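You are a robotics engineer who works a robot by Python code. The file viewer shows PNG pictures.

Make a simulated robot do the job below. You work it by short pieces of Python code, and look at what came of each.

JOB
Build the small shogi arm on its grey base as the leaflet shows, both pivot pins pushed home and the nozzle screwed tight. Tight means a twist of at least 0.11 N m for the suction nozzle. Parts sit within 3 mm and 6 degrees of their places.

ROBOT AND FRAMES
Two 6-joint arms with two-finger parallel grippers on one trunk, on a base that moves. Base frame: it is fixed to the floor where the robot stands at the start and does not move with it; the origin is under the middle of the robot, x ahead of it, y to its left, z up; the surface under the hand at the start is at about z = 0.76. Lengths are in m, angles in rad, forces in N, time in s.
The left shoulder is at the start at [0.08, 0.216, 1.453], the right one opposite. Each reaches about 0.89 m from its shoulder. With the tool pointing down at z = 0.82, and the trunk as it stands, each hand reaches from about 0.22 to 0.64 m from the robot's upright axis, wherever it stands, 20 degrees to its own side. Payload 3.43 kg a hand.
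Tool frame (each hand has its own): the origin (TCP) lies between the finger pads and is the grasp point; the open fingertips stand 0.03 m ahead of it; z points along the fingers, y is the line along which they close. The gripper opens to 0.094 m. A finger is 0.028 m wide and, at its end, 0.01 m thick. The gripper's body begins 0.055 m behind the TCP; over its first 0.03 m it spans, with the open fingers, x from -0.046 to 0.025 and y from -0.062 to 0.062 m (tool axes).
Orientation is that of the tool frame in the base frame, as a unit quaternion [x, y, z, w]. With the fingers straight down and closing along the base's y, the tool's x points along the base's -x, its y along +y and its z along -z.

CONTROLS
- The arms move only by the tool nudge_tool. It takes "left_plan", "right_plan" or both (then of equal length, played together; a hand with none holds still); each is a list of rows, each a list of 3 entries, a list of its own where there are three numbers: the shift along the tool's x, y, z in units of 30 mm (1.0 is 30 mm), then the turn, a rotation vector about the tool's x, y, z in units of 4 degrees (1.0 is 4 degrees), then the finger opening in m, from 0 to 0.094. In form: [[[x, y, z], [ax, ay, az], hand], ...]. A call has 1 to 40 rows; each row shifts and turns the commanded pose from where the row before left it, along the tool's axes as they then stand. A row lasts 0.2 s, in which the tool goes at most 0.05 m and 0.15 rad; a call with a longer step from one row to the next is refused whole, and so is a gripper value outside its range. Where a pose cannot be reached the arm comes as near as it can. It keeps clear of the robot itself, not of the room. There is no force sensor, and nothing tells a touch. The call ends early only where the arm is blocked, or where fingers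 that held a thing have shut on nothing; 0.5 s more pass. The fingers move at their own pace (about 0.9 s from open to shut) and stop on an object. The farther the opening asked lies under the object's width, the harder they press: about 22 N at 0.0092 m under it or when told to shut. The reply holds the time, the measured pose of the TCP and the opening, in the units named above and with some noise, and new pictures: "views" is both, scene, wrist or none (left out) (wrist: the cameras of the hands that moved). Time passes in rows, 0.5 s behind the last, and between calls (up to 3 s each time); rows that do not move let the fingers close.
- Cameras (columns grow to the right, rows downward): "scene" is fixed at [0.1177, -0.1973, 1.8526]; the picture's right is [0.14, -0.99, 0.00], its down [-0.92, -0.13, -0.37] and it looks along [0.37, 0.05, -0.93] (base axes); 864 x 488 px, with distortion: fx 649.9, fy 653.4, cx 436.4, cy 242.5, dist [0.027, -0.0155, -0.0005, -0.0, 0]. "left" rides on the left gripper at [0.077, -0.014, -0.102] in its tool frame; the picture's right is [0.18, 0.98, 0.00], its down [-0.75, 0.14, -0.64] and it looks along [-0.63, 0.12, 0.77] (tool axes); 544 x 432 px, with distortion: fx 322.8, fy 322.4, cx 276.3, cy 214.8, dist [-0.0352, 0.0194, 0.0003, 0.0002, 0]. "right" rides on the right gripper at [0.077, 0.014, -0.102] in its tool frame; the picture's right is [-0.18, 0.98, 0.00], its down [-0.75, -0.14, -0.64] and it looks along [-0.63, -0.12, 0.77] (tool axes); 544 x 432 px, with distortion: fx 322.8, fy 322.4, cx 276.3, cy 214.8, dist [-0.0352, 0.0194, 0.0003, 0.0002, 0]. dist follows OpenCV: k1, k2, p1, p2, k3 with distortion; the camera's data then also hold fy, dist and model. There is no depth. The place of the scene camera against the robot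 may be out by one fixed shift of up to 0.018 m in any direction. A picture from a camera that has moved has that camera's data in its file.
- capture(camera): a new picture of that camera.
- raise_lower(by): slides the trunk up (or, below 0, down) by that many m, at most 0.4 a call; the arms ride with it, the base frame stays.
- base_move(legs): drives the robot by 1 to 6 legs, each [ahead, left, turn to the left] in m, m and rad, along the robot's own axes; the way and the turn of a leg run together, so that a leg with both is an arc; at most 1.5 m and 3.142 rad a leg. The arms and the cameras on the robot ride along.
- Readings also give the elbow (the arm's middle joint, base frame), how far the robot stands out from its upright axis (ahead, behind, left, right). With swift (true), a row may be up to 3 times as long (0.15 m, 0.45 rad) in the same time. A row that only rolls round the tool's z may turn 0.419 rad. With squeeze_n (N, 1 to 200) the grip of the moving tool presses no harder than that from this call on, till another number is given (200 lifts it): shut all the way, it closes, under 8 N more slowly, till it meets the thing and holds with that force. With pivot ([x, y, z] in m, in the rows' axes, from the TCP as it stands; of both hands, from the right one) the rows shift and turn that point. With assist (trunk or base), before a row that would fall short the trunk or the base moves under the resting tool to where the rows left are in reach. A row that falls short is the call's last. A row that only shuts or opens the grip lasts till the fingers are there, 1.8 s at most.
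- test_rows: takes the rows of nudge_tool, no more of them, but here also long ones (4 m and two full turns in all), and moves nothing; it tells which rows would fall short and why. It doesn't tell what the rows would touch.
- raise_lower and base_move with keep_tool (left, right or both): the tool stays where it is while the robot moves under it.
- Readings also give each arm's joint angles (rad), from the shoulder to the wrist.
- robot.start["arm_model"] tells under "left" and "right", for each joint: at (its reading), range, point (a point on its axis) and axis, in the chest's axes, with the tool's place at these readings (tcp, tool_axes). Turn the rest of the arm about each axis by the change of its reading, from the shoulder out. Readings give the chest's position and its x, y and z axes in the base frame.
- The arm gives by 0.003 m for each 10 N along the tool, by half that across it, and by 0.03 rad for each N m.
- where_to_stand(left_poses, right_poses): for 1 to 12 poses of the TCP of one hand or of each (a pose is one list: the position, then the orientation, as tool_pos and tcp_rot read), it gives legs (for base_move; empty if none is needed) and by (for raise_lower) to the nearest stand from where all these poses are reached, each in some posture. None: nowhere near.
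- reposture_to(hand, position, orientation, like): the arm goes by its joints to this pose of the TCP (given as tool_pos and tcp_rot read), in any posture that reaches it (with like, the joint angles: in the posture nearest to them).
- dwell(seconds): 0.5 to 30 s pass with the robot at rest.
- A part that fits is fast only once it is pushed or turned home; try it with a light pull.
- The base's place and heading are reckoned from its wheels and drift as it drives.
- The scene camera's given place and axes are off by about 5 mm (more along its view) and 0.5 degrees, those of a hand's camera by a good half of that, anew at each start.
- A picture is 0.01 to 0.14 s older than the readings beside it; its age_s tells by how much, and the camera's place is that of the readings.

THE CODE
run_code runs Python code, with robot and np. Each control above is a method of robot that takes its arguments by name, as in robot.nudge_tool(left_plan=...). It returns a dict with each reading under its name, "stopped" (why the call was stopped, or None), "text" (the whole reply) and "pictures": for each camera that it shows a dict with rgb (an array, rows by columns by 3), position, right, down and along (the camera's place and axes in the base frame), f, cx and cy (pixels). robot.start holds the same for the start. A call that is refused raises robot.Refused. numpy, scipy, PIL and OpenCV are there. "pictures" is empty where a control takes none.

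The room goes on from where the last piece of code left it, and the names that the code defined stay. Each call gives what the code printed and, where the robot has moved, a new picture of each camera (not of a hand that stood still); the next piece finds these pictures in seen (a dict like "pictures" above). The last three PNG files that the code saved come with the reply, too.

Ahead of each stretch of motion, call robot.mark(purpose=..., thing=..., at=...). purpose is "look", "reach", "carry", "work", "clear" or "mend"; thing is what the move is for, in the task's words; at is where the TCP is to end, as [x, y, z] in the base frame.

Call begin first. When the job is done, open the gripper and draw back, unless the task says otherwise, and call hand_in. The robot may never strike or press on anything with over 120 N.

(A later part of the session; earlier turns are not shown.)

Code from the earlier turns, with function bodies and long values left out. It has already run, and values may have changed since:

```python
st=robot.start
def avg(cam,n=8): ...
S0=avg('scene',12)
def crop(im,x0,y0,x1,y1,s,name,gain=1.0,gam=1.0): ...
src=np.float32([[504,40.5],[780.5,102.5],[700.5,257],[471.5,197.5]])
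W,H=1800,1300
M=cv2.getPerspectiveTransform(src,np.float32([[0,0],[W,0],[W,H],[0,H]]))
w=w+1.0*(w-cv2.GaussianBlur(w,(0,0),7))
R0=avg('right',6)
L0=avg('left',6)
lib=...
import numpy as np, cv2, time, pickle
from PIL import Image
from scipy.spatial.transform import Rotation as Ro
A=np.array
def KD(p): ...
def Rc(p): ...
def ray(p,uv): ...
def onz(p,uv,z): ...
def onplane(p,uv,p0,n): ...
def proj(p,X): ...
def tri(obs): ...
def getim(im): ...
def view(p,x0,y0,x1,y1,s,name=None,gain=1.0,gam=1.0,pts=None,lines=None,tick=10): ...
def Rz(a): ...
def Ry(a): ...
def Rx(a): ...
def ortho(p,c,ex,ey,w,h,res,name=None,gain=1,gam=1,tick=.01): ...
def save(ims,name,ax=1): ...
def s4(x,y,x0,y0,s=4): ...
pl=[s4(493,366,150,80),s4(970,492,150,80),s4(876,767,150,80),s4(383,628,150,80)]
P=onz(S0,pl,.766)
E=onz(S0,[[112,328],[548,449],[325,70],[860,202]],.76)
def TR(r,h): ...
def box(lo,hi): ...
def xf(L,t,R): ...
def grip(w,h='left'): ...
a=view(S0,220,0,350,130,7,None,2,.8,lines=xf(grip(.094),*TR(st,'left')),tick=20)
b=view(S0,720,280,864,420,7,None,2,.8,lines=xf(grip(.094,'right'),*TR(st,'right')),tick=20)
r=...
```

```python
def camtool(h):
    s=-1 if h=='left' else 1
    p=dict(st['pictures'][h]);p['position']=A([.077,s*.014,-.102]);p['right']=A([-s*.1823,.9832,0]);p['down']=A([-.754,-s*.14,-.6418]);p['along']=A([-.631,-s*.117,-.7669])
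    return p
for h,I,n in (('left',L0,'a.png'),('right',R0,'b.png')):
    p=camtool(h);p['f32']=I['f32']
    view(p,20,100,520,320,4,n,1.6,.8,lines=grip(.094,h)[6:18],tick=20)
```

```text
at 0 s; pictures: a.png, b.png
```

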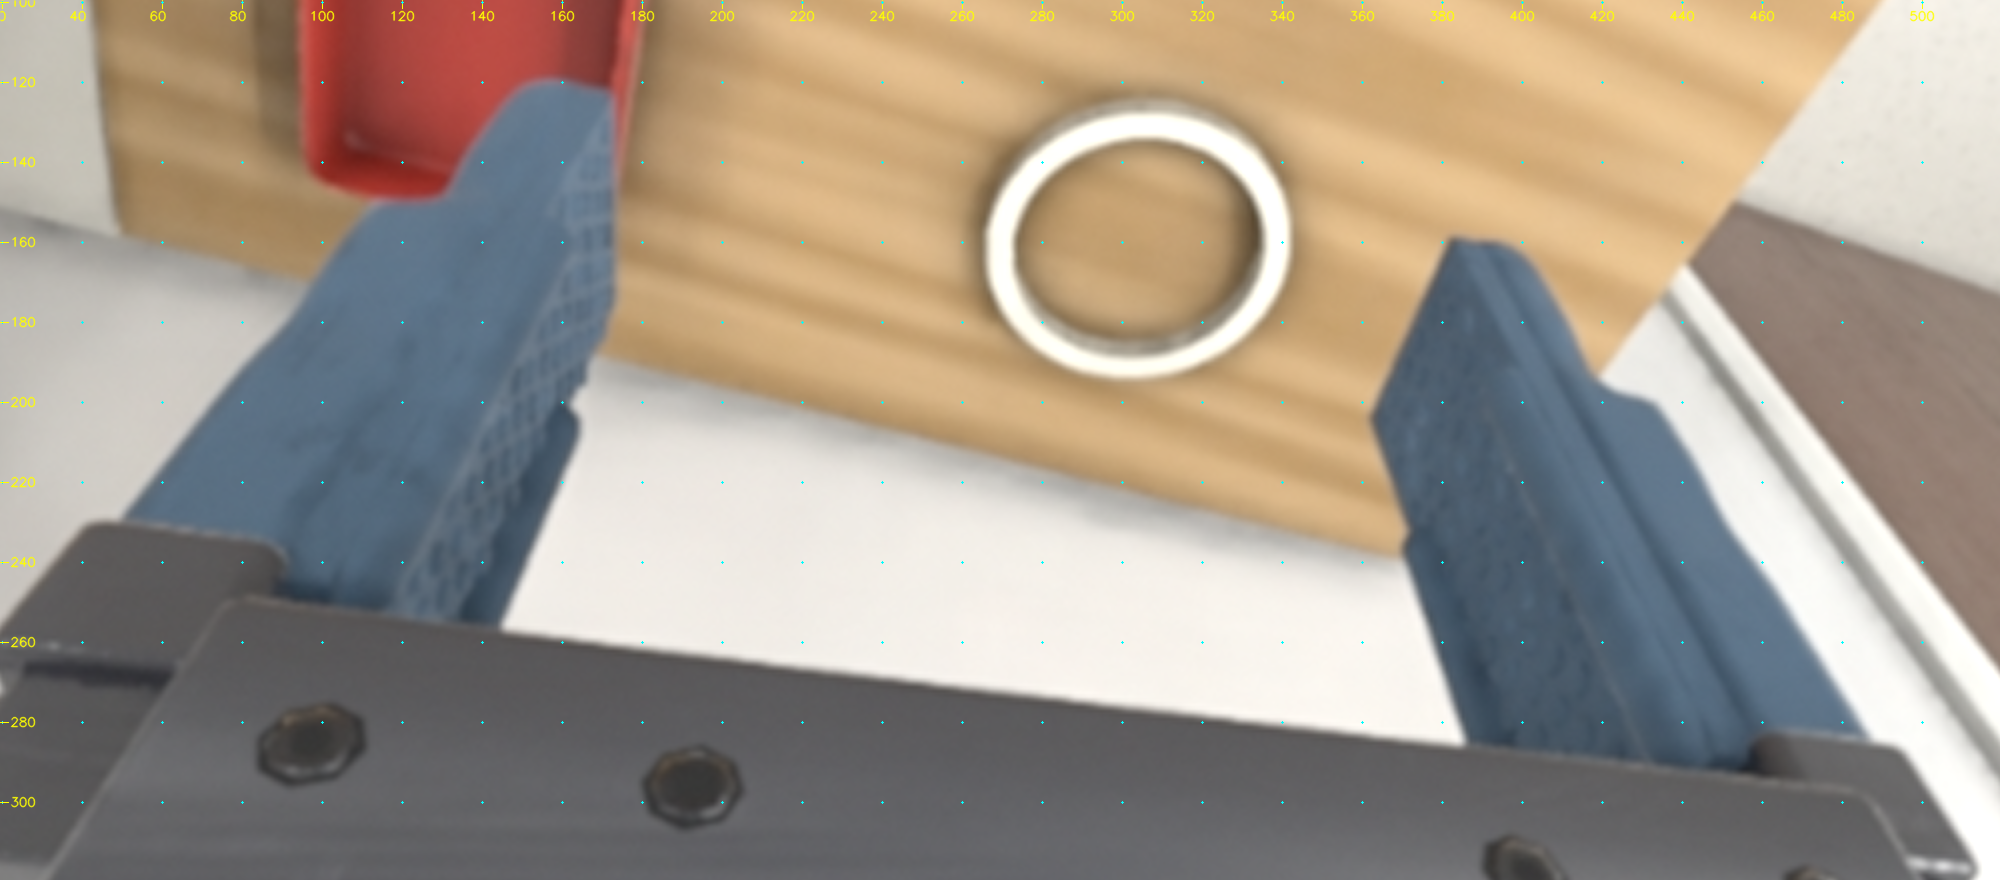

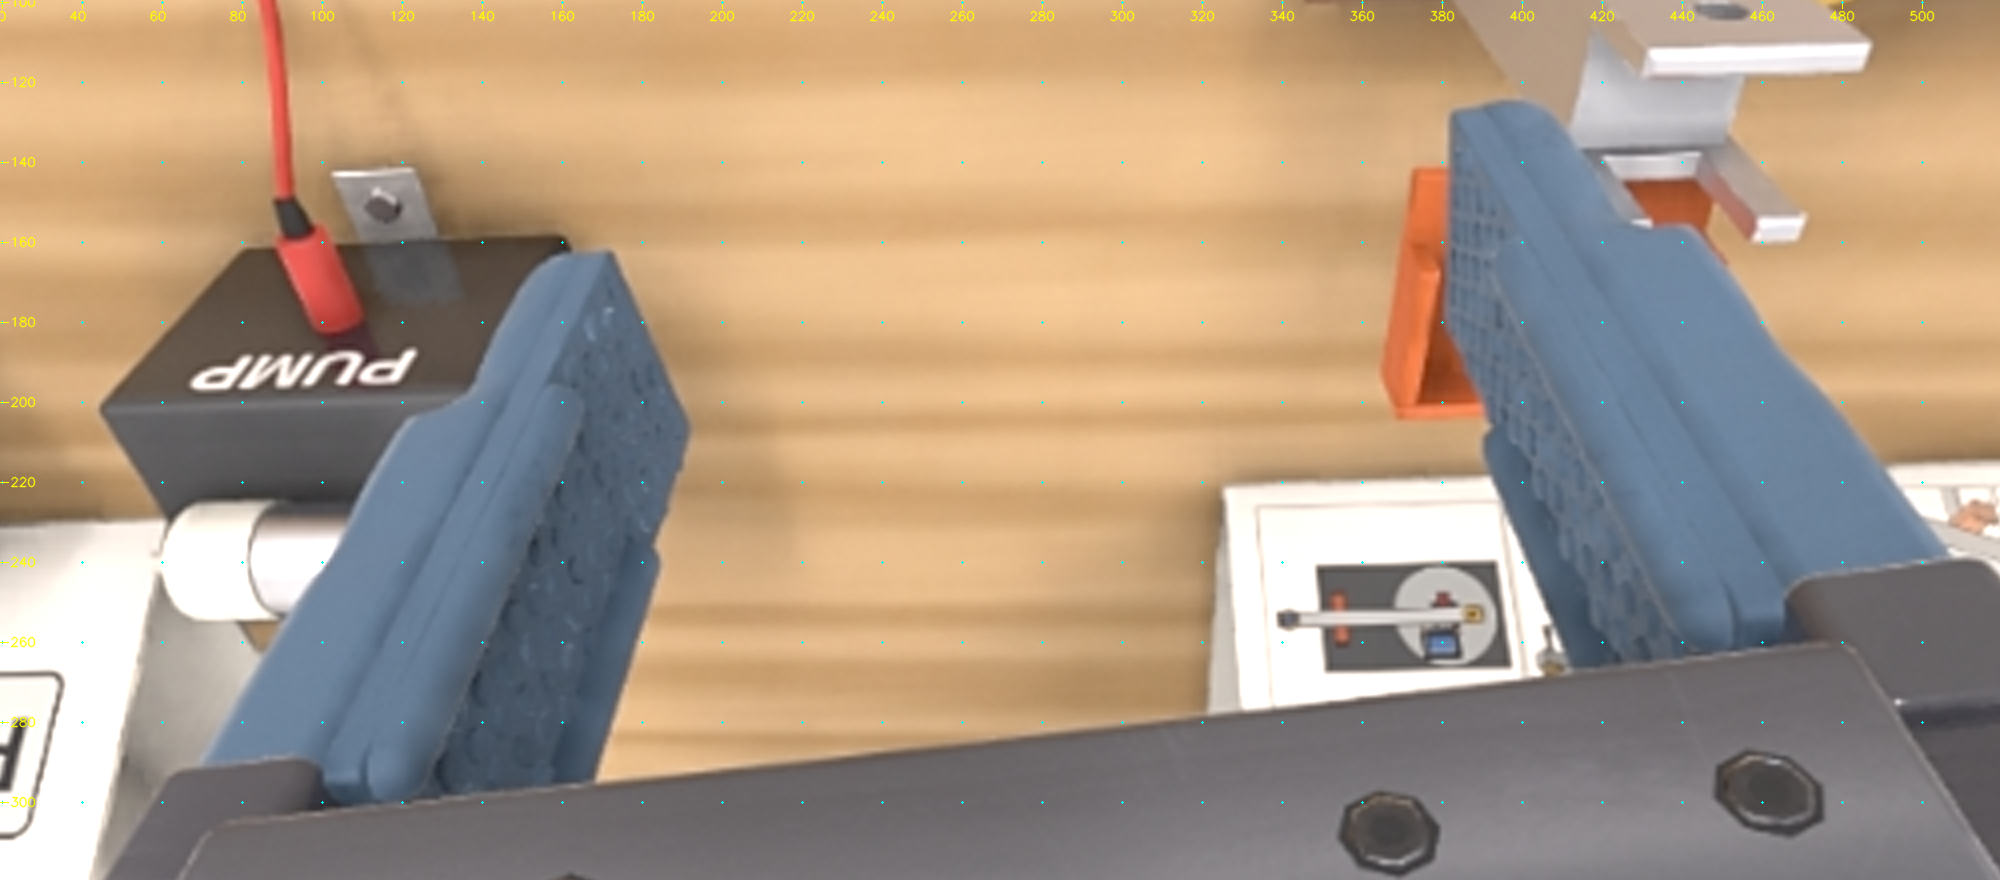

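```python
def camtool(h):
    s=-1 if h=='left' else 1
    p=dict(st['pictures'][h]);p['position']=A([.077,s*.014,-.102]);p['right']=A([-s*.1823,.9832,0]);p['down']=A([-.754,-s*.14,-.6418]);p['along']=A([-.631,-s*.117,.7669])
    return p
FT={'left':[([172.5,121.8],-1),([173.3,173.5],-1),([382.3,158.5],1),([362,203.5],1)],'right':[([171.8,162.5],-1),([192,206.7],-1),([382,127],1),([381.3,179],1)]}
for h in FT:
    p=camtool(h)
    for uv,s in FT[h]:
        print(h,onplane(p,uv,[0,0,.03],[0,0,1]),onplane(p,uv,[0,s*.047,0],[0,1,0]))
    t,R=TR(st,h); q=st['pictures'][h]
    print(R.T@(q['position']-t),(R.T@Rc(q)).T)
print(repr(st['right_tool_pos']),repr(st['right_joint angles']))
r=robot.test_rows(right_plan=[[[0,0,-1],[0,0,0],.094]]);print(r)
```

```text
left [ 0.0118 -0.0475  0.03  ] [ 0.0127 -0.047   0.0281]
left [-0.0151 -0.0476  0.03  ] [-0.0135 -0.047   0.0277]
left [0.0112 0.0485 0.03  ] [0.0128 0.047  0.0267]
left [-0.016   0.0485  0.03  ] [-0.0137  0.047   0.0269]
[ 0.0793 -0.0166 -0.1008] [[ 0.1857  0.9826 -0.0009]
 [-0.7536  0.1418 -0.6419]
 [-0.6306  0.1199  0.7668]]
right [ 0.009  -0.0487  0.03  ] [ 0.0109 -0.047   0.0264]
right [-0.0181 -0.0485  0.03  ] [-0.0158 -0.047   0.0268]
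right [0.0092 0.0483 0.03  ] [0.0118 0.047  0.0249]
right [-0.0185  0.0486  0.03  ] [-0.0141  0.047   0.024 ]
[ 0.0806  0.0131 -0.1015] [[-0.1804  0.9836 -0.0022]
 [-0.7542 -0.1398 -0.6416]
 [-0.6314 -0.114   0.7671]]
[0.3929, -0.6238, 0.988] [0.92, 0.471, 0.0, 1.363, 0.0, -1.834, -0.92]
{'stopped': None, 'text': 'every row is in reach', 'every row is in reach': '', 'pictures': {}}
at 0 s; pictures: scene
```

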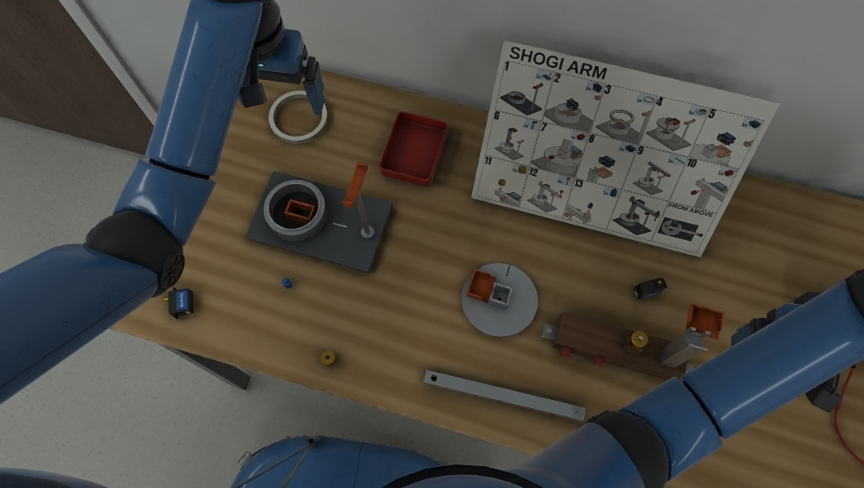

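```python
view(R0,310,0,544,125,7,'a.png',1.3,.8)
view(S0,240,100,490,280,7,'b.png',1.8,.8)
view(L0,0,0,400,160,4.5,'c.png',1.3,.8,tick=20)
```

```text
at 0 s; pictures: a.png, b.png, c.png
```

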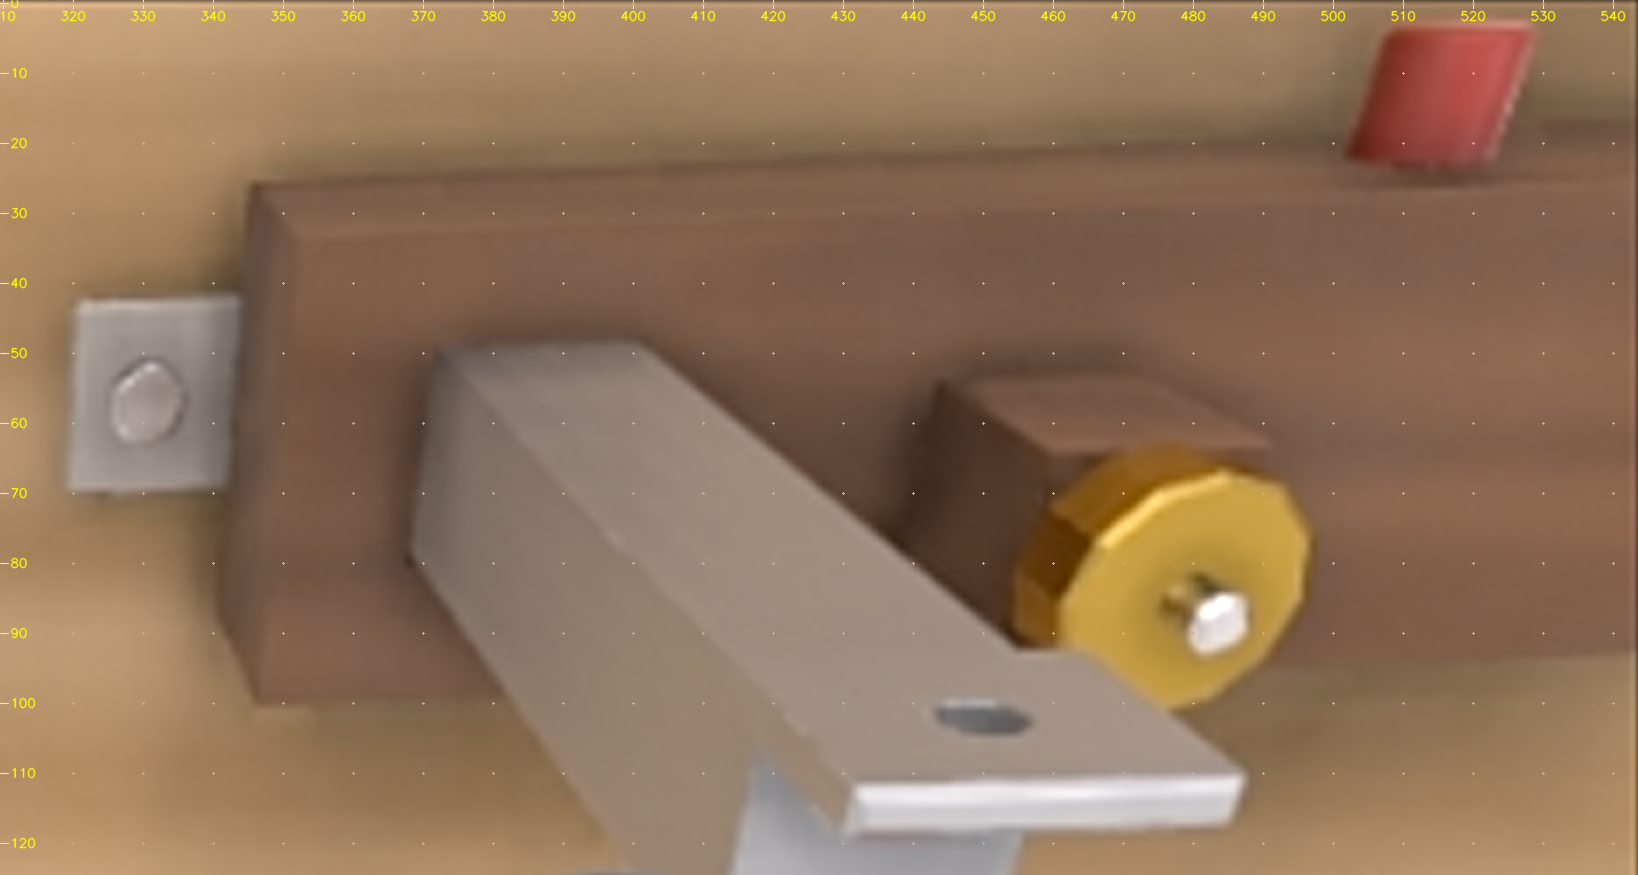

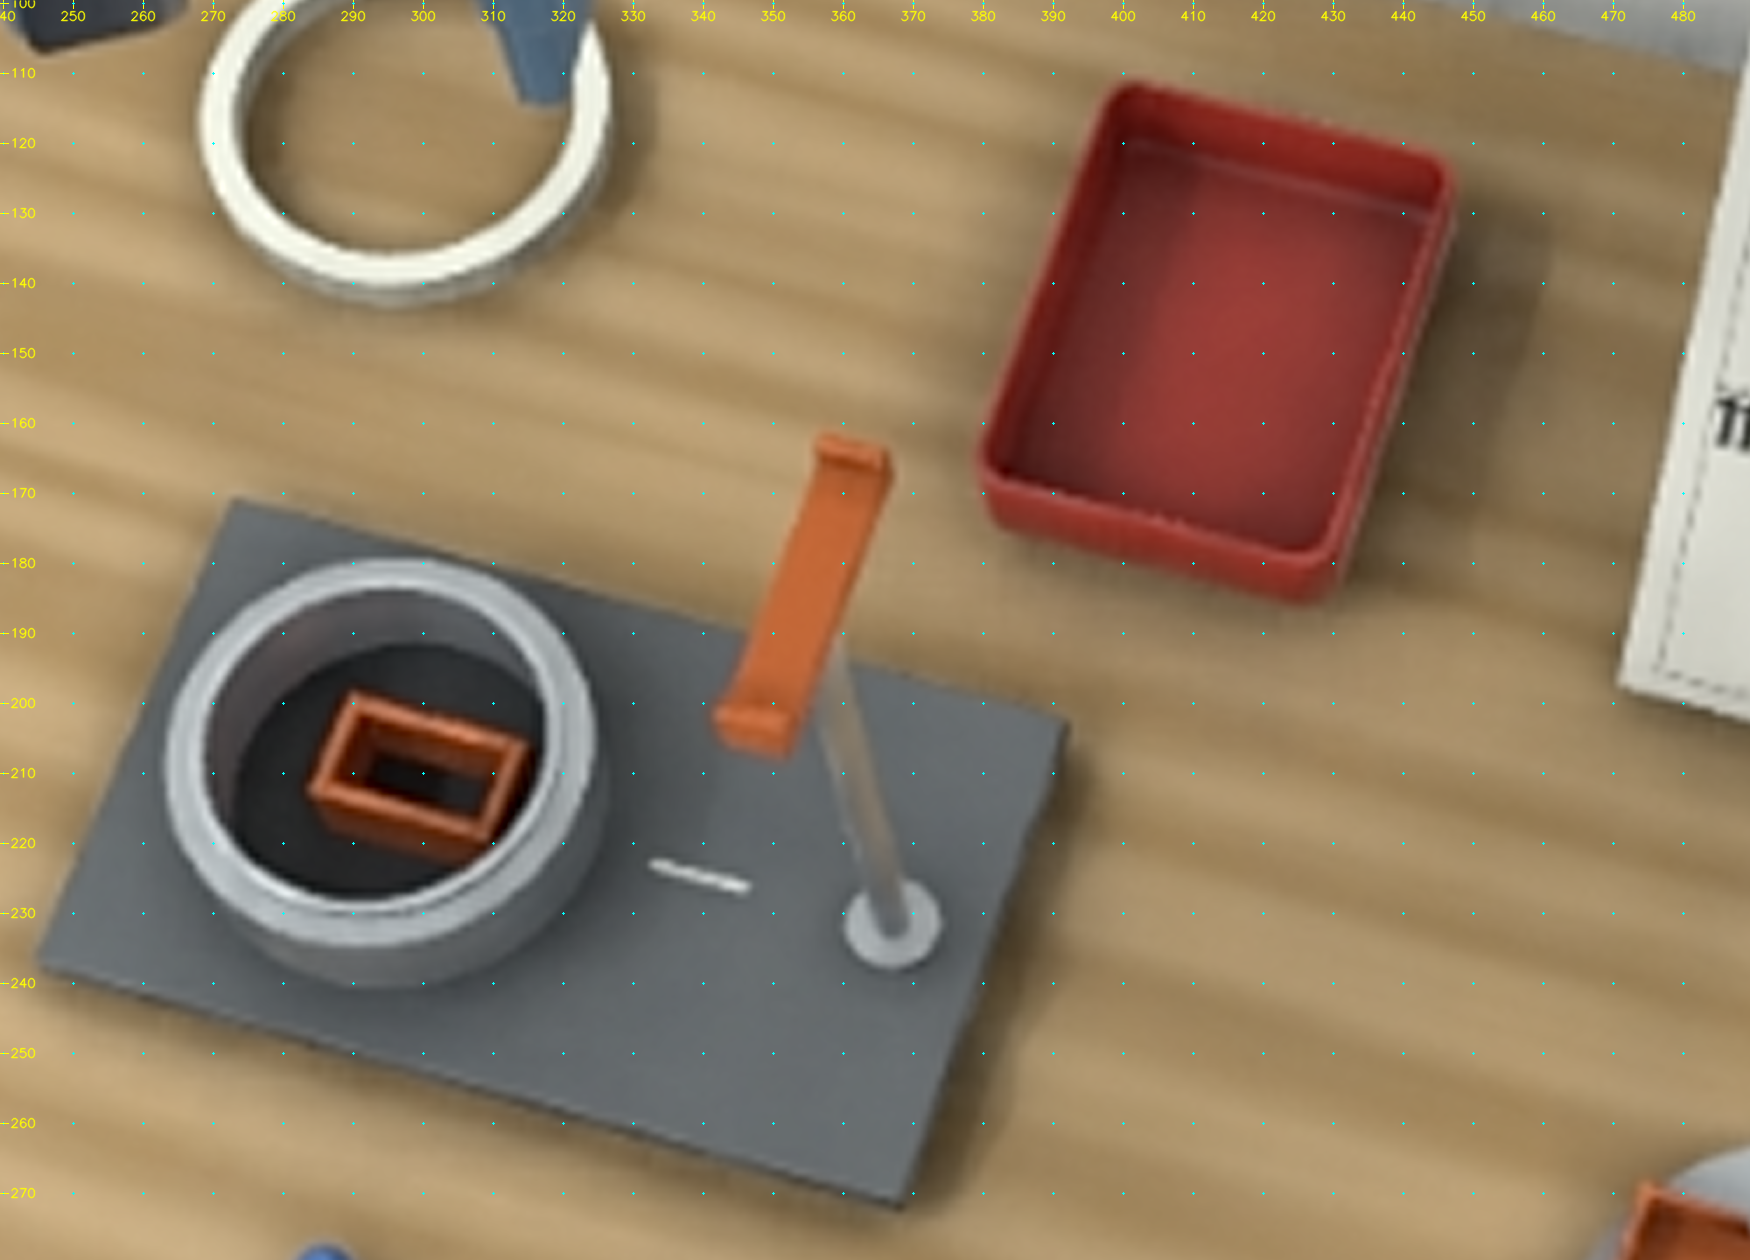

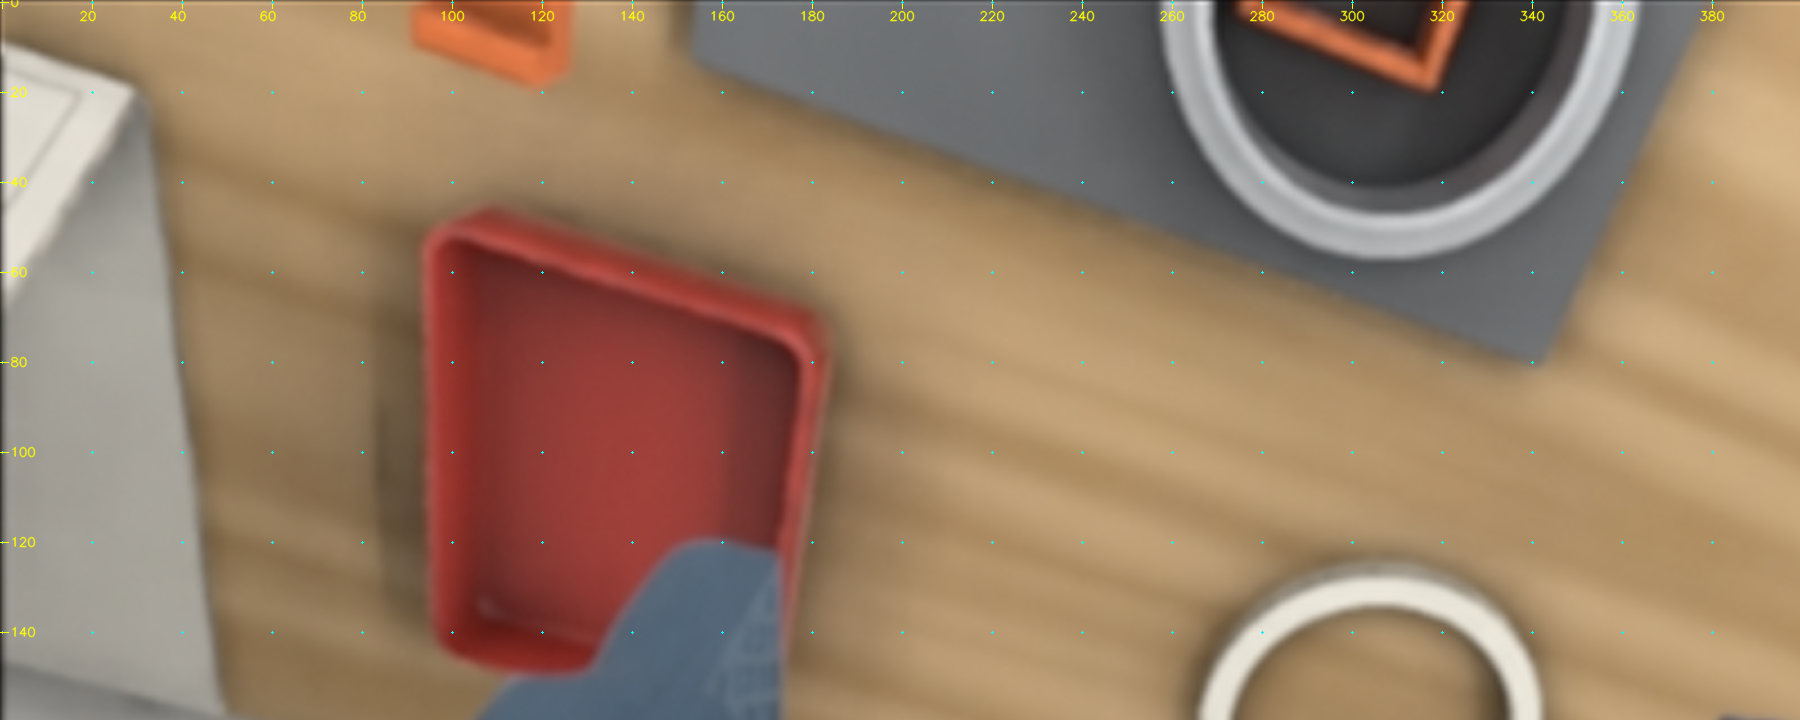

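```python
lib2=r'''
V={};PV={};PR={};OB={}
def par(n,v,s=1.):
    v=np.atleast_1d(A(v,float));PV[n]=v.copy();PR[n]=(v.copy(),np.ones_like(v)*s)
def rv(v): return cv2.Rodrigues(A(v,float))[0]
def setcam(p,o,R):
    q=dict(p);q['position']=o;q['right'],q['down'],q['along']=R.T;q['R']=R;return q
_Rc=Rc
def Rc(p): return p['R'] if 'R' in p else _Rc(p)
HE={h:(camtool(h)['position'],_Rc(camtool(h))) for h in ('left','right')}
def tool(n):
    v=V[n];t,R=v['t'],v['Rt']
    if 'd_'+n in PV: d=PV['d_'+n];t=t+d[:3];R=rv(d[3:])@R
    if 'arm_'+v['cam'] in PV: t=t+PV['arm_'+v['cam']]
    return t,R
def cam(n,intool=False):
    v=V[n];p=v['pic'];e=PV['c_'+v['cam']]
    if v['cam']=='scene':
        if 'd_'+n in PV: e=e+PV['d_'+n]
        return setcam(p,A(p['position'])+e[:3],v['Rc']@rv(e[3:]))
    o,R=HE[v['cam']];o=o+e[:3];R=R@rv(e[3:])
    if intool: return setcam(p,o,R)
    t,Rt=tool(n);return setcam(p,t+Rt@o,Rt@R)
def addview(n,c,p,t=None,R=None,s=(.0006,.002)):
    V[n]=dict(cam=c,pic=p,t=t,Rt=R,Rc=_Rc(p))
    if s: par('d_'+n,np.zeros(6),[s[0]]*3+[s[1]]*3)
def pobs(n,pt,uv,s=.7):
    OB[(n,pt)]=(lambda n=n,pt=pt,uv=A(uv,float):(proj(cam(n),PV[pt])-uv)/s)
def point(pt,s=.7,**o):
    if pt not in PV:
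        X=tri([(cam(n),uv) for n,uv in o.items()])[0];par(pt,X,1.)
    for n,uv in o.items(): pobs(n,pt,uv,s)
class Spy(dict):
    def __getitem__(s,k): s.used.add(k);return dict.__getitem__(s,k)
def solve(free=None,keys=None,it=8,verb=True,rob=2.):
    global PV,SD
    keys=list(OB) if keys is None else keys
    real=PV;PV=Spy(real);dep={}
    try:
        for k in keys: PV.used=set();OB[k]();dep[k]=PV.used
    finally: PV=real
    allu=set().union(*dep.values())
    free=[n for n in (PV if free is None else free) if n in allu]
    keys=[k for k in keys if dep[k]&set(free)]
    ix={};N=0
    for n in free: ix[n]=N;N+=len(PV[n])
    for _ in range(it):
        H=np.zeros((N,N));g=np.zeros(N);c=0;m=0
        for n in free:
            mu,s=PR[n];i=np.arange(len(mu))+ix[n];H[i,i]+=1/s**2;g[i]+=(PV[n]-mu)/s**2
        for k in keys:
            r=np.ravel(OB[k]());J=[];I=[]
            if not len(r): continue
            for n in dep[k]:
                if n in ix:
                    for j in range(len(PV[n])):
                        PV[n][j]+=1e-6;J.append((np.ravel(OB[k]())-r)/1e-6);PV[n][j]-=1e-6;I.append(ix[n]+j)
            J=A(J).T;w=1/(1+(r/getattr(OB[k],'rob',rob))**2)
            H[np.ix_(I,I)]+=J.T@(J*w[:,None]);g[I]+=J.T@(w*r);c+=(w*r*r).sum();m+=len(r)
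        d=-np.linalg.solve(H,g)
        for n in free: PV[n]+=d[ix[n]:ix[n]+len(PV[n])]
        if abs(d).max()<1e-5: break
    sd=np.sqrt(np.diag(np.linalg.inv(H)));SD={n:sd[ix[n]:ix[n]+len(PV[n])] for n in free}
    if verb: print('rms',round(np.sqrt(c/m),2),'n',m,'N',N)
def show(*ns):
    for n in ns: print(n,np.round(PV[n]*1000,1),'+-',np.round(SD.get(n,np.zeros(1))*1000,1))
def worst(th=2):
    for k in OB:
        r=np.ravel(OB[k]())
        if len(r) and np.sqrt(np.mean(r**2))>th: print(k,np.round(r[:8],1))
'''
open('lib2.py','w').write(lib2); exec(lib2)
par('c_scene',np.zeros(6),[.012]*3+[.008]*3)
for h in('left','right'): par('c_'+h,np.zeros(6),[.003]*3+[.005]*3)
RD=np.diag([-1.,1,-1])
addview('S0','scene',S0,s=None)
cp=A(st['chest position'])
addview('L0','left',L0,A([.627,.0995,1.0885]),RD,s=(.001,.002))
addview('R0','right',R0,A([.3918,-.6238,.988]),RD,s=(.001,.002))
par('tip',[.0133,.03,.0],[.001,.0007,.0003])
for h,n in(('left','L0'),('right','R0')):
    for i,(uv,s) in enumerate(FT[h]):
        OB[(n,'ft',i)]=lambda n=n,uv=uv,s=s,i=i:(proj(cam(n,True),[PV['tip'][0]*(1 if i%2==0 else -1),s*(.047+PV['tip'][2]),PV['tip'][1]])-uv)/.8
OB[('S0','ftL')]=lambda:(proj(cam('S0'),tool('L0')[0]+tool('L0')[1]@[.0133,-.047,.03])-[313.7,114.3])/.8
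point('plFL',S0=[272.8,170.5],L0=[342.5,80.5]);point('plFR',S0=[392,202.3],L0=[153.3,13.7])
point('pk1',S0=[289,197.8],L0=[318.3,20]);point('tb1',S0=[356.7,161.2],L0=[120.5,19.5],s=1)
point('ringc',S0=[297.4,115.4],L0=[304,160.2],s=1);point('lfL',S0=[475.6,195.3],L0=[17.8,20],s=1)
point('stud',S0=[640.4,337.6],R0=[483.5,88.4]);point('c1',S0=[707,350.7],R0=[431.5,111.8]);point('c2',S0=[688,345.3],R0=[487.3,110.2])
point('c3',S0=[693,328.4],R0=[464,156.4]);point('c4',S0=[659.7,363.5],R0=[401,48.5],s=1);point('br1',S0=[717.3,339.2],R0=[373.3,142]);point('br2',S0=[723.6,311.5],R0=[368.5,204])
point('lfR',S0=[700.7,257],R0=[325.5,221.3],s=1)
OB['zt']=lambda:A([PV['plFL'][2]-.766,PV['plFR'][2]-.766,PV['ringc'][2]-.77,PV['lfR'][2]-.763])/.008
OB['zt2']=lambda:A([PV['plFL'][2]-PV['plFR'][2],PV['c1'][2]-PV['c2'][2],PV['c1'][2]-PV['c3'][2]])/.0003
solve(rob=50);solve();show(*PV);worst()
c=cam('S0')
print(onz(c,[[639,283.3],[659,277.5],[662.5,287.5],[642.7,293.3]],.798))
print(onz(c,[[691,303.3],[723.6,311.5]],PV['br2'][2]))
```

```text
rms 0.26 n 81 N 75
rms 0.25 n 81 N 75
c_scene [13.5  5.3 -6.8  0.9  1.1 -0.5] +- [4.5 5.1 3.5 4.5 4.3 2.5]
c_left [ 0.3 -0.5  1.9  1.4  2.9 -1.8] +- [0.8 0.7 1.1 4.1 4.1 2.8]
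c_right [ 2.3  0.   3.5 -0.7 -2.  -0.4] +- [0.8 0.8 1.1 4.2 4.5 3.1]
d_L0 [-0.2  0.1 -0.1  0.7  0.2 -0.3] +- [1.  1.  1.  1.9 2.  1.9]
d_R0 [ 0.1 -0.2  0.1 -0.3 -0.3 -0.1] +- [1. 1. 1. 2. 2. 2.]
tip [13.3 29.7  0.1] +- [0.2 0.7 0.3]
plFL [660.9 192.  767.7] +- [2.2 2.2 3.5]
plFR [629.3 -39.8 767.7] +- [1.9 1.6 3.5]
pk1 [598.2 140.4 795.2] +- [1.9 1.9 5.5]
tb1 [598.9  -1.6 963.8] +- [1.5 1.5 3.2]
ringc [781.2 171.2 771.4] +- [4.9 2.9 7.5]
lfL [ 662.6 -189.3  772.3] +- [2.4 2.2 4.2]
stud [ 418.9 -474.2  845.4] +- [1.7 1.6 2.9]
c1 [ 389.5 -544.9  929.6] +- [1.6 1.3 2.5]
c2 [ 393.5 -517.3  929.7] +- [1.6 1.5 2.5]
c3 [ 419.1 -524.2  929.7] +- [1.8 1.5 2.5]
c4 [ 394.8 -520.4  794.1] +- [1.8 1.6 4.3]
br1 [ 415.2 -568.3  905.1] +- [2.1 1.2 3.4]
br2 [ 455.1 -573.8  916. ] +- [2.4 1.2 3. ]
lfR [ 603.  -598.3  762.8] +- [3.6 1.9 4.6]
[[ 0.5257 -0.4828  0.798 ]
 [ 0.5409 -0.5159  0.798 ]
 [ 0.5239 -0.522   0.798 ]
 [ 0.5089 -0.4894  0.798 ]]
[[ 0.4611 -0.5268  0.916 ]
 [ 0.4554 -0.574   0.916 ]]
at 0 s; pictures: none, as the robot has not moved
```

```python
lib3=r'''
AM=robot.start['arm_model'];JI=[0,1,3,4,5,6]
rad=np.radians;deg=np.degrees
def fk(h,q,ch,full=False):
    m=AM[h];R=np.eye(3);t=np.zeros(3);ax=[];pt=[]
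    for i in range(7):
        a=A(m['axis'][i]);p=A(m['point'][i]);ax.append(R@a);pt.append(R@p+t+ch)
        if i==2: continue
        Q=rv(a/np.linalg.norm(a)*(q[i]-m['at'][i]));t=t+R@(p-Q@p);R=R@Q
    X=R@A(m['tcp'])+t+ch;Rt=R@A(m['tool_axes']).T
    return (X,Rt,A(ax),A(pt)) if full else (X,Rt)
def lg(R): return Ro.from_matrix(R).as_rotvec()
def ik(h,t,R,q,ch,it=60):
    q=A(q,float).copy();rg=A(AM[h]['range'])
    for _ in range(it):
        X,Rt,ax,pt=fk(h,q,ch,True);e=np.r_[t-X,.2*lg(R@Rt.T)]
        if np.linalg.norm(e)<1e-5: break
        J=np.c_[np.cross(ax,X-pt),.2*ax][JI].T
        d=J.T@np.linalg.solve(J@J.T+1e-5*np.eye(6),e);d*=min(1,.3/abs(d).max())
        q[JI]+=d;q=np.clip(q,rg[:,0],rg[:,1])
    return q,np.linalg.norm(e),pt
def ori(yaw,tilt=0,roll=0): return Rz(rad(yaw))@Rx(rad(roll))@Ry(-rad(tilt))@RD
def yawof(R): return deg(np.arctan2(-R[0,1],R[1,1]))
def path(t0,R0,w0,wps,v=.042,om=.135,blend=2,ramp=2,n=None):
    """wps: (t,R,w[,v]); returns a list of poses, one a row"""
    P=[(A(t0,float),R0,w0)];T=[0]
    for wp in wps:
        t=P[-1][0] if wp[0] is None else A(wp[0],float);R=P[-1][1] if wp[1] is None else wp[1];w=P[-1][2] if wp[2] is None else wp[2]
        vv=wp[3] if len(wp)>3 else v
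        T.append(T[-1]+max(np.linalg.norm(t-P[-1][0])/vv,np.linalg.norm(lg(P[-1][1].T@R))/om,.05));P.append((t,R,w))
    T=A(T);tot=T[-1]+blend;N=n or int(np.ceil(tot-1e-6))
    qs=[Ro.from_matrix(p[1]).as_quat() for p in P]
    for i in range(1,len(qs)):
        if qs[i]@qs[i-1]<0: qs[i]=-qs[i]
    def at(s):
        s=np.clip(s,0,T[-1]);i=min(np.searchsorted(T,s,'right')-1,len(T)-2);a=(s-T[i])/(T[i+1]-T[i])
        q=Ro.from_matrix(P[i][1]@rv(a*lg(P[i][1].T@P[i+1][1]))).as_quat()
        if q@((1-a)*qs[i]+a*qs[i+1])<0:q=-q
        return np.r_[(1-a)*P[i][0]+a*P[i+1][0],q,(1-a)*P[i][2]+a*P[i+1][2]]
    out=[]
    for k in range(1,N+1):
        s=tot*k/N;m=np.mean([at(s-b) for b in np.linspace(0,blend,9)],0)
        out.append((m[:3],Ro.from_quat(m[3:7]).as_matrix(),float(np.clip(m[7],0,.094))))
    return out
def rows(t,R,ps):
    o=[]
    for t1,R1,w in ps:
        o.append([(R.T@(t1-t)/.03).tolist(),(deg(lg(R.T@R1))/4).tolist(),round(w,4)]);t,R=t1,R1
    return o
def check(h,ps,dz=0,q=None,pr=True):
    q=A(last[h+'_joint angles']) if q is None else q;ch=A(last['chest position'])+[0,0,dz];Q=[];E=[];el=[]
    for t,R,w in ps: q,e,pt=ik(h,t,R,q,ch);Q.append(q);E.append(e);el.append(pt[3])
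    Q=A(Q);rg=A(AM[h]['range']);mg=np.minimum(Q-rg[:,0],rg[:,1]-Q).min(0)[JI]
    if pr: print(h,len(ps),'rows err %.4f'%max(E),'margin',np.round(mg,2),'end',np.round(q[JI],2),'elbow',np.round(el[-1],2),'minz %.2f'%A(el)[:,2].min(),'maxdq %.2f'%(abs(np.diff(Q,axis=0)).max() if len(Q)>1 else 0))
    return q,max(E)
LOG=[]
def note(r,hs=('left','right')):
    global last
    last=r;LOG.append(({k:v for k,v in r.items() if k!='pictures'},{h:tuple(C[h]) for h in C}))
    if r['stopped']: print('STOPPED',r['stopped'],'\n',r['text'])
    for h in hs:
        t,R=TR(r,h);X,Rf=fkr(r,h)
        print(h,'cmd',C[h][0],'read-cmd',np.round((t-C[h][0])*1e3,1),np.round(lg(R@C[h][1].T)*1e3,1),'fk-cmd',np.round((X-C[h][0])*1e3,1),np.round(lg(Rf@C[h][1].T)*1e3,1),'w',r[h+'_width'])
def fkr(r,h):
    X,R=fk(h,r[h+'_joint angles'],np.zeros(3));Q=A(r['chest axes']).T
    return Q@X+r['chest position'],Q@R
def plan(left=None,right=None,**k):
    W={h:w for h,w in(('left',left),('right',right)) if w is not None}
    n=max(len(path(*C[h],w,**k)) for h,w in W.items())
    k['n']=n
    return {h:path(*C[h],w,**k) for h,w in W.items()}
def run(PS,extra={},force=False):
    for h in PS:
        if check(h,PS[h],pr=False)[1]>.001 and not force: check(h,PS[h]);raise Exception('out of reach')
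    n=len(next(iter(PS.values())))
    for i in range(0,n,40):
        r=robot.nudge_tool(**{h+'_plan':rows(C[h][0],C[h][1],PS[h][i:i+40]) for h in PS},**extra)
        for h in PS: C[h]=list(PS[h][i:i+40][-1])
        note(r,list(PS))
        if r['stopped']: raise Exception('stopped')
    return r
def go(left=None,right=None,extra={},**k): return run(plan(left,right,**k),extra)
def dry(left=None,right=None,dz=0,**k):
    for h,ps in plan(left,right,**k).items(): check(h,ps,dz)
def fingers(h,w,sq=None):
    r=robot.nudge_tool(**{h+'_plan':[[[0,0,0],[0,0,0],w]]},**({'squeeze_n':sq} if sq else {}));C[h][2]=w;note(r,[h]);return r
def trunk(by,keep=None):
    r=robot.raise_lower(by=by,**({'keep_tool':keep} if keep else {}))
    for h in C:
        if keep not in(h,'both'): C[h][0]=C[h][0]+[0,0,by]
    note(r);print('chest',r['chest position']);return r
def snap(n,c,k=4):
    p=avg(c,k)
    if c=='scene': addview(n,c,p,s=(.0005,.0005))
    else: addview(n,c,p,*TR(last,c))
    V[n]['log']=len(LOG)-1
    return cam(n)
'''
open('lib3.py','w').write(lib3); exec(lib3)
last=st
C={'left':[A([.627,.0997,1.0886]),RD,.094],'right':[A([.392,-.6237,.9883]),RD,.094]}
note(st)
def reach(h,t,R,dzs=(0,-.1,-.15,-.2,-.25,-.3,-.35)):
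    for dz in dzs:
        q=A(st[h+'_joint angles']);ps=path(*TR(st,h),0,[(t,R,0)])
        for p in ps:q,e,pt=ik(h,p[0],p[1],q,cp+[0,0,dz])
        print(h,dz,'%.4f'%e,np.round(q[JI],2),np.round(pt[3],2))
reach('right',[.525,-.5025,.81],ori(-65));reach('right',[.58,.12,.82],ori(82));reach('right',[.58,.12,1.08],ori(82))
reach('left',[.731,.175,.795],ori(86));reach('left',[.78,.171,.795],ori(-4,30));reach('right',[.31,-.28,.795],ori(-94))
```

```text
left cmd [0.627  0.0997 1.0886] read-cmd [ 1.   0.7 -0.1] [-2.  0. -2.] fk-cmd [-0.7 -0.2 -0.2] [0.2 1.1 0.1] w 0.0941
right cmd [ 0.392  -0.6237  0.9883] read-cmd [ 0.9 -0.1 -0.3] [-2.  0. -2.] fk-cmd [-0.6  0.2 -0.1] [-0.1  0.1  0. ] w 0.0939
right 0 0.0055 [ 0.57  0.78  0.21  0.   -0.99  0.56] [ 0.33 -0.38  1.25]
right -0.1 0.0000 [ 0.57  0.52  1.03  0.   -1.56  0.56] [ 0.26 -0.33  1.06]
right -0.15 0.0000 [ 0.57  0.51  1.21  0.   -1.72  0.56] [ 0.26 -0.33  1.  ]
right -0.2 0.0000 [ 0.57  0.53  1.34  0.   -1.86  0.56] [ 0.26 -0.33  0.96]
right -0.25 0.0000 [ 0.57  0.57  1.43  0.   -2.    0.56] [ 0.27 -0.34  0.92]
right -0.3 0.0355 [ 0.57  0.62  1.51  0.   -2.01  0.56] [ 0.28 -0.35  0.88]
right -0.35 0.0730 [ 0.57  0.69  1.57 -0.   -2.01  0.56] [ 0.3  -0.36  0.85]
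right 0 0.0545 [-0.59  0.77  0.39  0.   -1.15 -0.84] [ 0.34 -0.04  1.26]
right -0.1 0.0009 [-0.59  0.95  0.25  0.   -1.2  -0.84] [ 0.35 -0.03  1.19]
right -0.15 0.0000 [-0.59  0.8   0.72  0.   -1.52 -0.84] [ 0.32 -0.06  1.08]
right -0.2 0.0000 [-0.59  0.78  0.91  0.   -1.7  -0.84] [ 0.31 -0.06  1.02]
right -0.25 0.0000 [-0.59  0.8   1.04  0.   -1.84 -0.84] [ 0.32 -0.06  0.98]
right -0.3 0.0000 [-0.59  0.84  1.13  0.   -1.96 -0.84] [ 0.32 -0.05  0.94]
right -0.35 0.0196 [-0.59  0.89  1.18  0.   -2.01 -0.84] [ 0.33 -0.04  0.9 ]
right 0 0.0000 [-0.59  0.81  1.06  0.   -1.87 -0.84] [ 0.32 -0.06  1.23]
right -0.1 0.0257 [-0.59  0.91  1.19  0.   -2.01 -0.84] [ 0.34 -0.04  1.16]
right -0.15 0.0545 [-0.59  0.98  1.21  0.   -2.01 -0.84] [ 0.35 -0.04  1.13]
right -0.2 0.0802 [-0.59  1.07  1.21  0.   -2.01 -0.84] [ 0.36 -0.03  1.11]
right -0.25 0.1015 [-0.59  1.18  1.18  0.   -2.01 -0.84] [ 0.37 -0.02  1.1 ]
right -0.3 0.1172 [-0.59  1.29  1.12  0.   -2.01 -0.84] [ 0.38 -0.02  1.09]
right -0.35 0.1255 [-0.59  1.42  1.03  0.   -2.01 -0.84] [ 0.38 -0.01  1.08]
left 0 0.1039 [-0.06  0.72  0.5  -0.   -1.18  1.56] [0.38 0.2  1.25]
left -0.1 0.0544 [-0.06  0.84  0.5  -0.   -1.32  1.56] [0.4  0.2  1.18]
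left -0.15 0.0369 [-0.06  0.98  0.33 -0.   -1.31  1.56] [0.42 0.19 1.18]
left -0.2 0.0177 [-0.06  1.04  0.33 -0.   -1.38  1.56] [0.43 0.19 1.15]
left -0.25 0.0000 [-0.06  1.11  0.34 -0.   -1.45  1.56] [0.42 0.19 1.08]
left -0.3 0.0000 [-0.06  1.05  0.63 -0.   -1.68  1.56] [0.41 0.2  1.  ]
left -0.35 0.0000 [-0.06  1.06  0.75 -0.   -1.81  1.56] [0.41 0.2  0.96]
left 0 0.0842 [-0.06  0.88  0.03  0.   -0.39 -0.01] [0.35 0.2  1.21]
left -0.1 0.0266 [-0.06  0.98  0.05  0.   -0.51 -0.01] [0.37 0.2  1.14]
left -0.15 0.0000 [-0.06  0.93  0.29  0.   -0.7  -0.01] [0.39 0.2  1.12]
left -0.2 0.0000 [-0.06  0.79  0.74  0.   -1.   -0.01] [0.36 0.2  1.02]
left -0.25 0.0000 [-0.06  0.77  0.93  0.   -1.18 -0.01] [0.36 0.2  0.97]
left -0.3 0.0000 [-0.06  0.79  1.06  0.   -1.32 -0.01] [0.36 0.2  0.92]
left -0.35 0.0000 [-0.06  0.83  1.14  0.   -1.44 -0.01] [0.37 0.2  0.88]
right 0 0.0000 [ 0.28 -0.29  1.67  0.   -1.39  1.36] [ 0.02 -0.2   1.09]
right -0.1 0.0000 [ 0.28 -0.33  2.02  0.   -1.7   1.36] [ 0.   -0.19  1.  ]
right -0.15 0.0000 [ 0.28 -0.31  2.17  0.   -1.86  1.36] [ 0.01 -0.19  0.95]
right -0.2 0.0055 [ 0.28 -0.27  2.3   0.   -2.01  1.36] [ 0.02 -0.2   0.89]
right -0.25 0.0636 [ 0.28 -0.2   2.43  0.   -2.01  1.36] [ 0.05 -0.21  0.84]
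right -0.3 0.1427 [ 0.28 -0.06  2.57  0.   -2.01  1.36] [ 0.09 -0.22  0.79]
right -0.35 0.2138 [ 0.28  0.14  2.57 -0.   -2.01  1.36] [ 0.16 -0.24  0.75]
at 0 s; pictures: none, as the robot has not moved
```

```python
robot.mark(purpose='reach',thing='upright servo for the base',at=[.525,-.5025,.813])
L=[([.61,.36,1.0886],ori(-94),.05)]
Rr=[([.44,-.58,1.02],ori(-22),.08),([.525,-.5025,1.02],ori(-65),.05)]
dry(L,Rr)
r=go(L,Rr);print(r['text'])
snap('R1','right');snap('L1','left');snap('S1','scene',6)
for h in('left','right'):
    t,R=TR(r,h); q=V[h[0].upper()+'1']['pic']
    print(R.T@(q['position']-t),lg(HE[h][1].T@R.T@Rc(q))*1e3)
    t,R=C[h][:2];print(R.T@(q['position']-t),lg(HE[h][1].T@R.T@Rc(q))*1e3)
```

```text
left 15 rows err 0.0142 margin [1.6  1.49 1.13 2.86 0.   1.1 ] end [ 0.26  0.65  1.38 -0.   -2.01 -1.91] elbow [0.32 0.28 1.19] minz 1.18 maxdq 0.17
right 15 rows err 0.0000 margin [0.95 1.62 1.13 2.86 0.08 2.11] end [ 0.57  0.54  1.36  0.   -1.89  0.56] elbow [ 0.26 -0.33  1.16] minz 1.15 maxdq 0.12
left 15 rows err 0.0142 margin [1.6  1.49 1.13 2.86 0.   1.1 ] end [ 0.26  0.65  1.38 -0.   -2.01 -1.91] elbow [0.32 0.28 1.19] minz 1.18 maxdq 0.17
Traceback (most recent call last):
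  File "code11", line 6, in <module>
    r=go(L,Rr);print(r['text'])
Exception: out of reach
at 0 s; pictures: none, as the robot has not moved
```

```python
L=[([.63,.37,1.06],ori(-94),.05)]
dry(L,Rr)
r=go(L,Rr);print(r['text'])
snap('R1','right');snap('L1','left');snap('S1','scene',6)
for h in('left','right'):
    t,R=TR(r,h); q=V[h[0].upper()+'1']['pic']
    print(R.T@(q['position']-t),lg(HE[h][1].T@R.T@Rc(q))*1e3)
    t,R=C[h][:2];print(R.T@(q['position']-t),lg(HE[h][1].T@R.T@Rc(q))*1e3)
```

```text
left 15 rows err 0.0015 margin [1.6  1.48 1.18 2.86 0.   1.09] end [ 0.27  0.69  1.22 -0.   -1.9  -1.91] elbow [0.33 0.29 1.2 ] minz 1.18 maxdq 0.17
right 15 rows err 0.0000 margin [0.95 1.62 1.13 2.86 0.08 2.11] end [ 0.57  0.54  1.36  0.   -1.89  0.56] elbow [ 0.26 -0.33  1.16] minz 1.15 maxdq 0.12
left 15 rows err 0.0015 margin [1.6  1.48 1.18 2.86 0.   1.09] end [ 0.27  0.69  1.22 -0.   -1.9  -1.91] elbow [0.33 0.29 1.2 ] minz 1.18 maxdq 0.17
Traceback (most recent call last):
  File "code12", line 4, in <module>
    r=go(L,Rr);print(r['text'])
Exception: out of reach
at 0 s; pictures: none, as the robot has not moved
```

```python
L=[([.645,.37,1.05],ori(-94),.05)]
dry(L,Rr)
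r=go(L,Rr);print(r['text'])
snap('R1','right');snap('L1','left');snap('S1','scene',6)
for h in('left','right'):
    t,R=TR(r,h); q=V[h[0].upper()+'1']['pic']
    print(R.T@(q['position']-t),lg(HE[h][1].T@R.T@Rc(q))*1e3)
    t,R=C[h][:2];print(R.T@(q['position']-t),lg(HE[h][1].T@R.T@Rc(q))*1e3)
```

```text
left 15 rows err 0.0000 margin [1.6  1.43 1.07 2.86 0.   1.1 ] end [ 0.27  0.73  1.11 -0.   -1.84 -1.91] elbow [0.34 0.29 1.21] minz 1.19 maxdq 0.17
right 15 rows err 0.0000 margin [0.95 1.62 1.13 2.86 0.08 2.11] end [ 0.57  0.54  1.36  0.   -1.89  0.56] elbow [ 0.26 -0.33  1.16] minz 1.15 maxdq 0.12
left cmd [0.645 0.37  1.05 ] read-cmd [ 0.7  0.3 -0.1] [-2.7  2.9  1.9] fk-cmd [0.8 2.1 1. ] [-2.8  2.5  1.1] w 0.0497
right cmd [ 0.525  -0.5025  1.02  ] read-cmd [ 0.7 -1.6 -0.4] [-4.   4.9  1.2] fk-cmd [ 1.   0.2 -0. ] [-1.5  3.3  1.5] w 0.0503
t: 3.5
left_tool_pos: [0.6457, 0.3703, 1.0499]
left_tcp_rot: [0.731, 0.683, -0.002, 0.0]
left_width: 0.0497
left_joint angles: [0.269, 0.737, 0.0, 1.098, 0.002, -1.838, -1.908]
left_elbow: [0.3393, 0.2863, 1.2089]
right_tool_pos: [0.5257, -0.5041, 1.0196]
right_tcp_rot: [0.537, 0.844, -0.003, -0.001]
right_width: 0.0503
right_joint angles: [0.572, 0.539, 0.0, 1.351, -0.003, -1.892, 0.56]
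right_elbow: [0.263, -0.3344, 1.1602]
left joints allow a turn about the tool's z of: [1.047, -4.887]
right joints allow a turn about the tool's z of: [2.443, -3.491]
trunk travel left (down, up): [-0.784, 0.056]
robot x, y, heading: [-0.0045, -0.0025, -0.001]
stands out: [0.696, 0.332, 0.476, 0.556]
chest position: [0.0006, 0.0008, 1.4522]
chest axes: [[1.0, 0.0, -0.0003], [0.0, 1.0, 0.0], [0.0003, 0.0, 1.0]]
[ 0.0772 -0.0142 -0.1035] [ 0.089  -0.384  -2.6926]
[ 0.0779 -0.0134 -0.1032] [-2.288  -1.6032 -6.2479]
[ 0.0788  0.0148 -0.1021] [2.1983 1.0568 4.1649]
[ 0.0773  0.0153 -0.1015] [-0.4361 -2.6083 -0.4114]
at 4 s; pictures: scene, right, left
```

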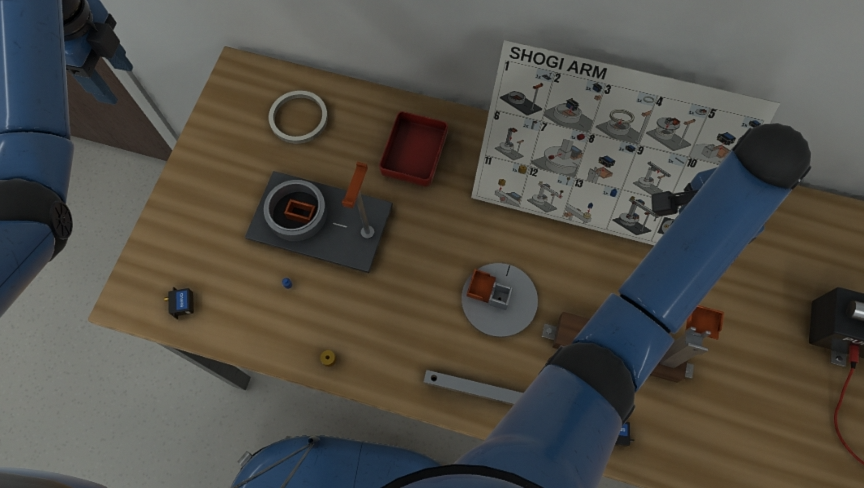

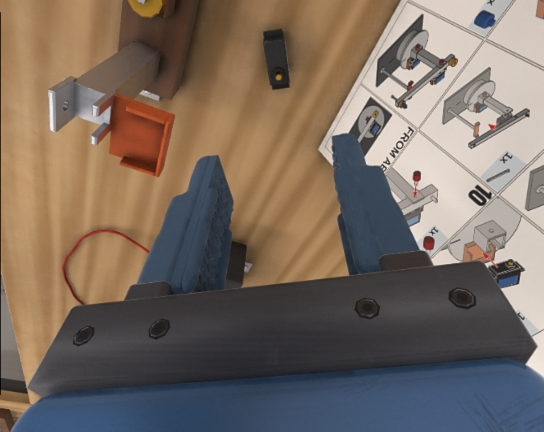

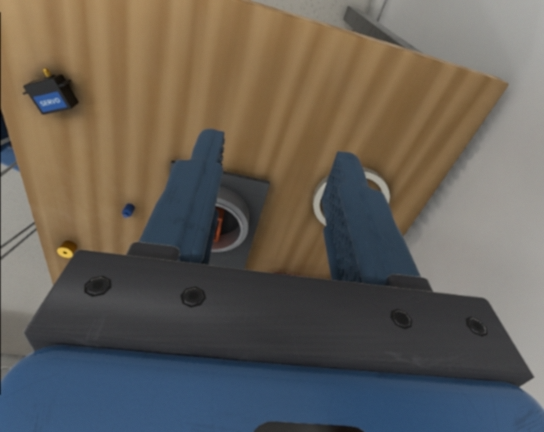

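```python
def snap(n,c,k=4):
    p=avg(c,k)
    if c=='scene': addview(n,c,p,s=(.0005,.0005))
    else: addview(n,c,p,*fkr(last,c),s=(.0005,.0012))
    V[n]['log']=len(LOG)-1;V[n]['w']=last.get(c+'_width')
    return cam(n)
for n,h,i in(('L0','left',0),('R0','right',0),('L1','left',1),('R1','right',1)):
    V[n]['t'],V[n]['Rt']=fkr(LOG[i][0],h);par('d_'+n,np.zeros(6),[.0005]*3+[.0012]*3);V[n]['w']=LOG[i][0][h+'_width']
print({k:v for k,v in V['S1']['pic'].items() if k not in('rgb','f32')})
view(cam('R1'),40,0,320,190,6,'a.png',1.4,.75)
c=view(cam('R1'),310,0,544,300,5,'b.png',1.2,1)
view(cam('L1'),0,50,520,270,3.7,'c.png',1.4,.8,tick=20)
```

```text
{'position': array([ 0.1177, -0.1973,  1.8526]), 'right': array([ 0.1428, -0.9897,  0.    ]), 'down': array([-0.9182, -0.1325, -0.3734]), 'along': array([ 0.3696,  0.0533, -0.9277]), 'f': 649.9, 'cx': 436.4, 'cy': 242.5, 'fy': 653.4, 'dist': array([ 0.027 , -0.0155, -0.0005, -0.    ,  0.    ]), 'model': 'radial', 'age_s': 0.119}
at 4 s; pictures: a.png, b.png, c.png
```

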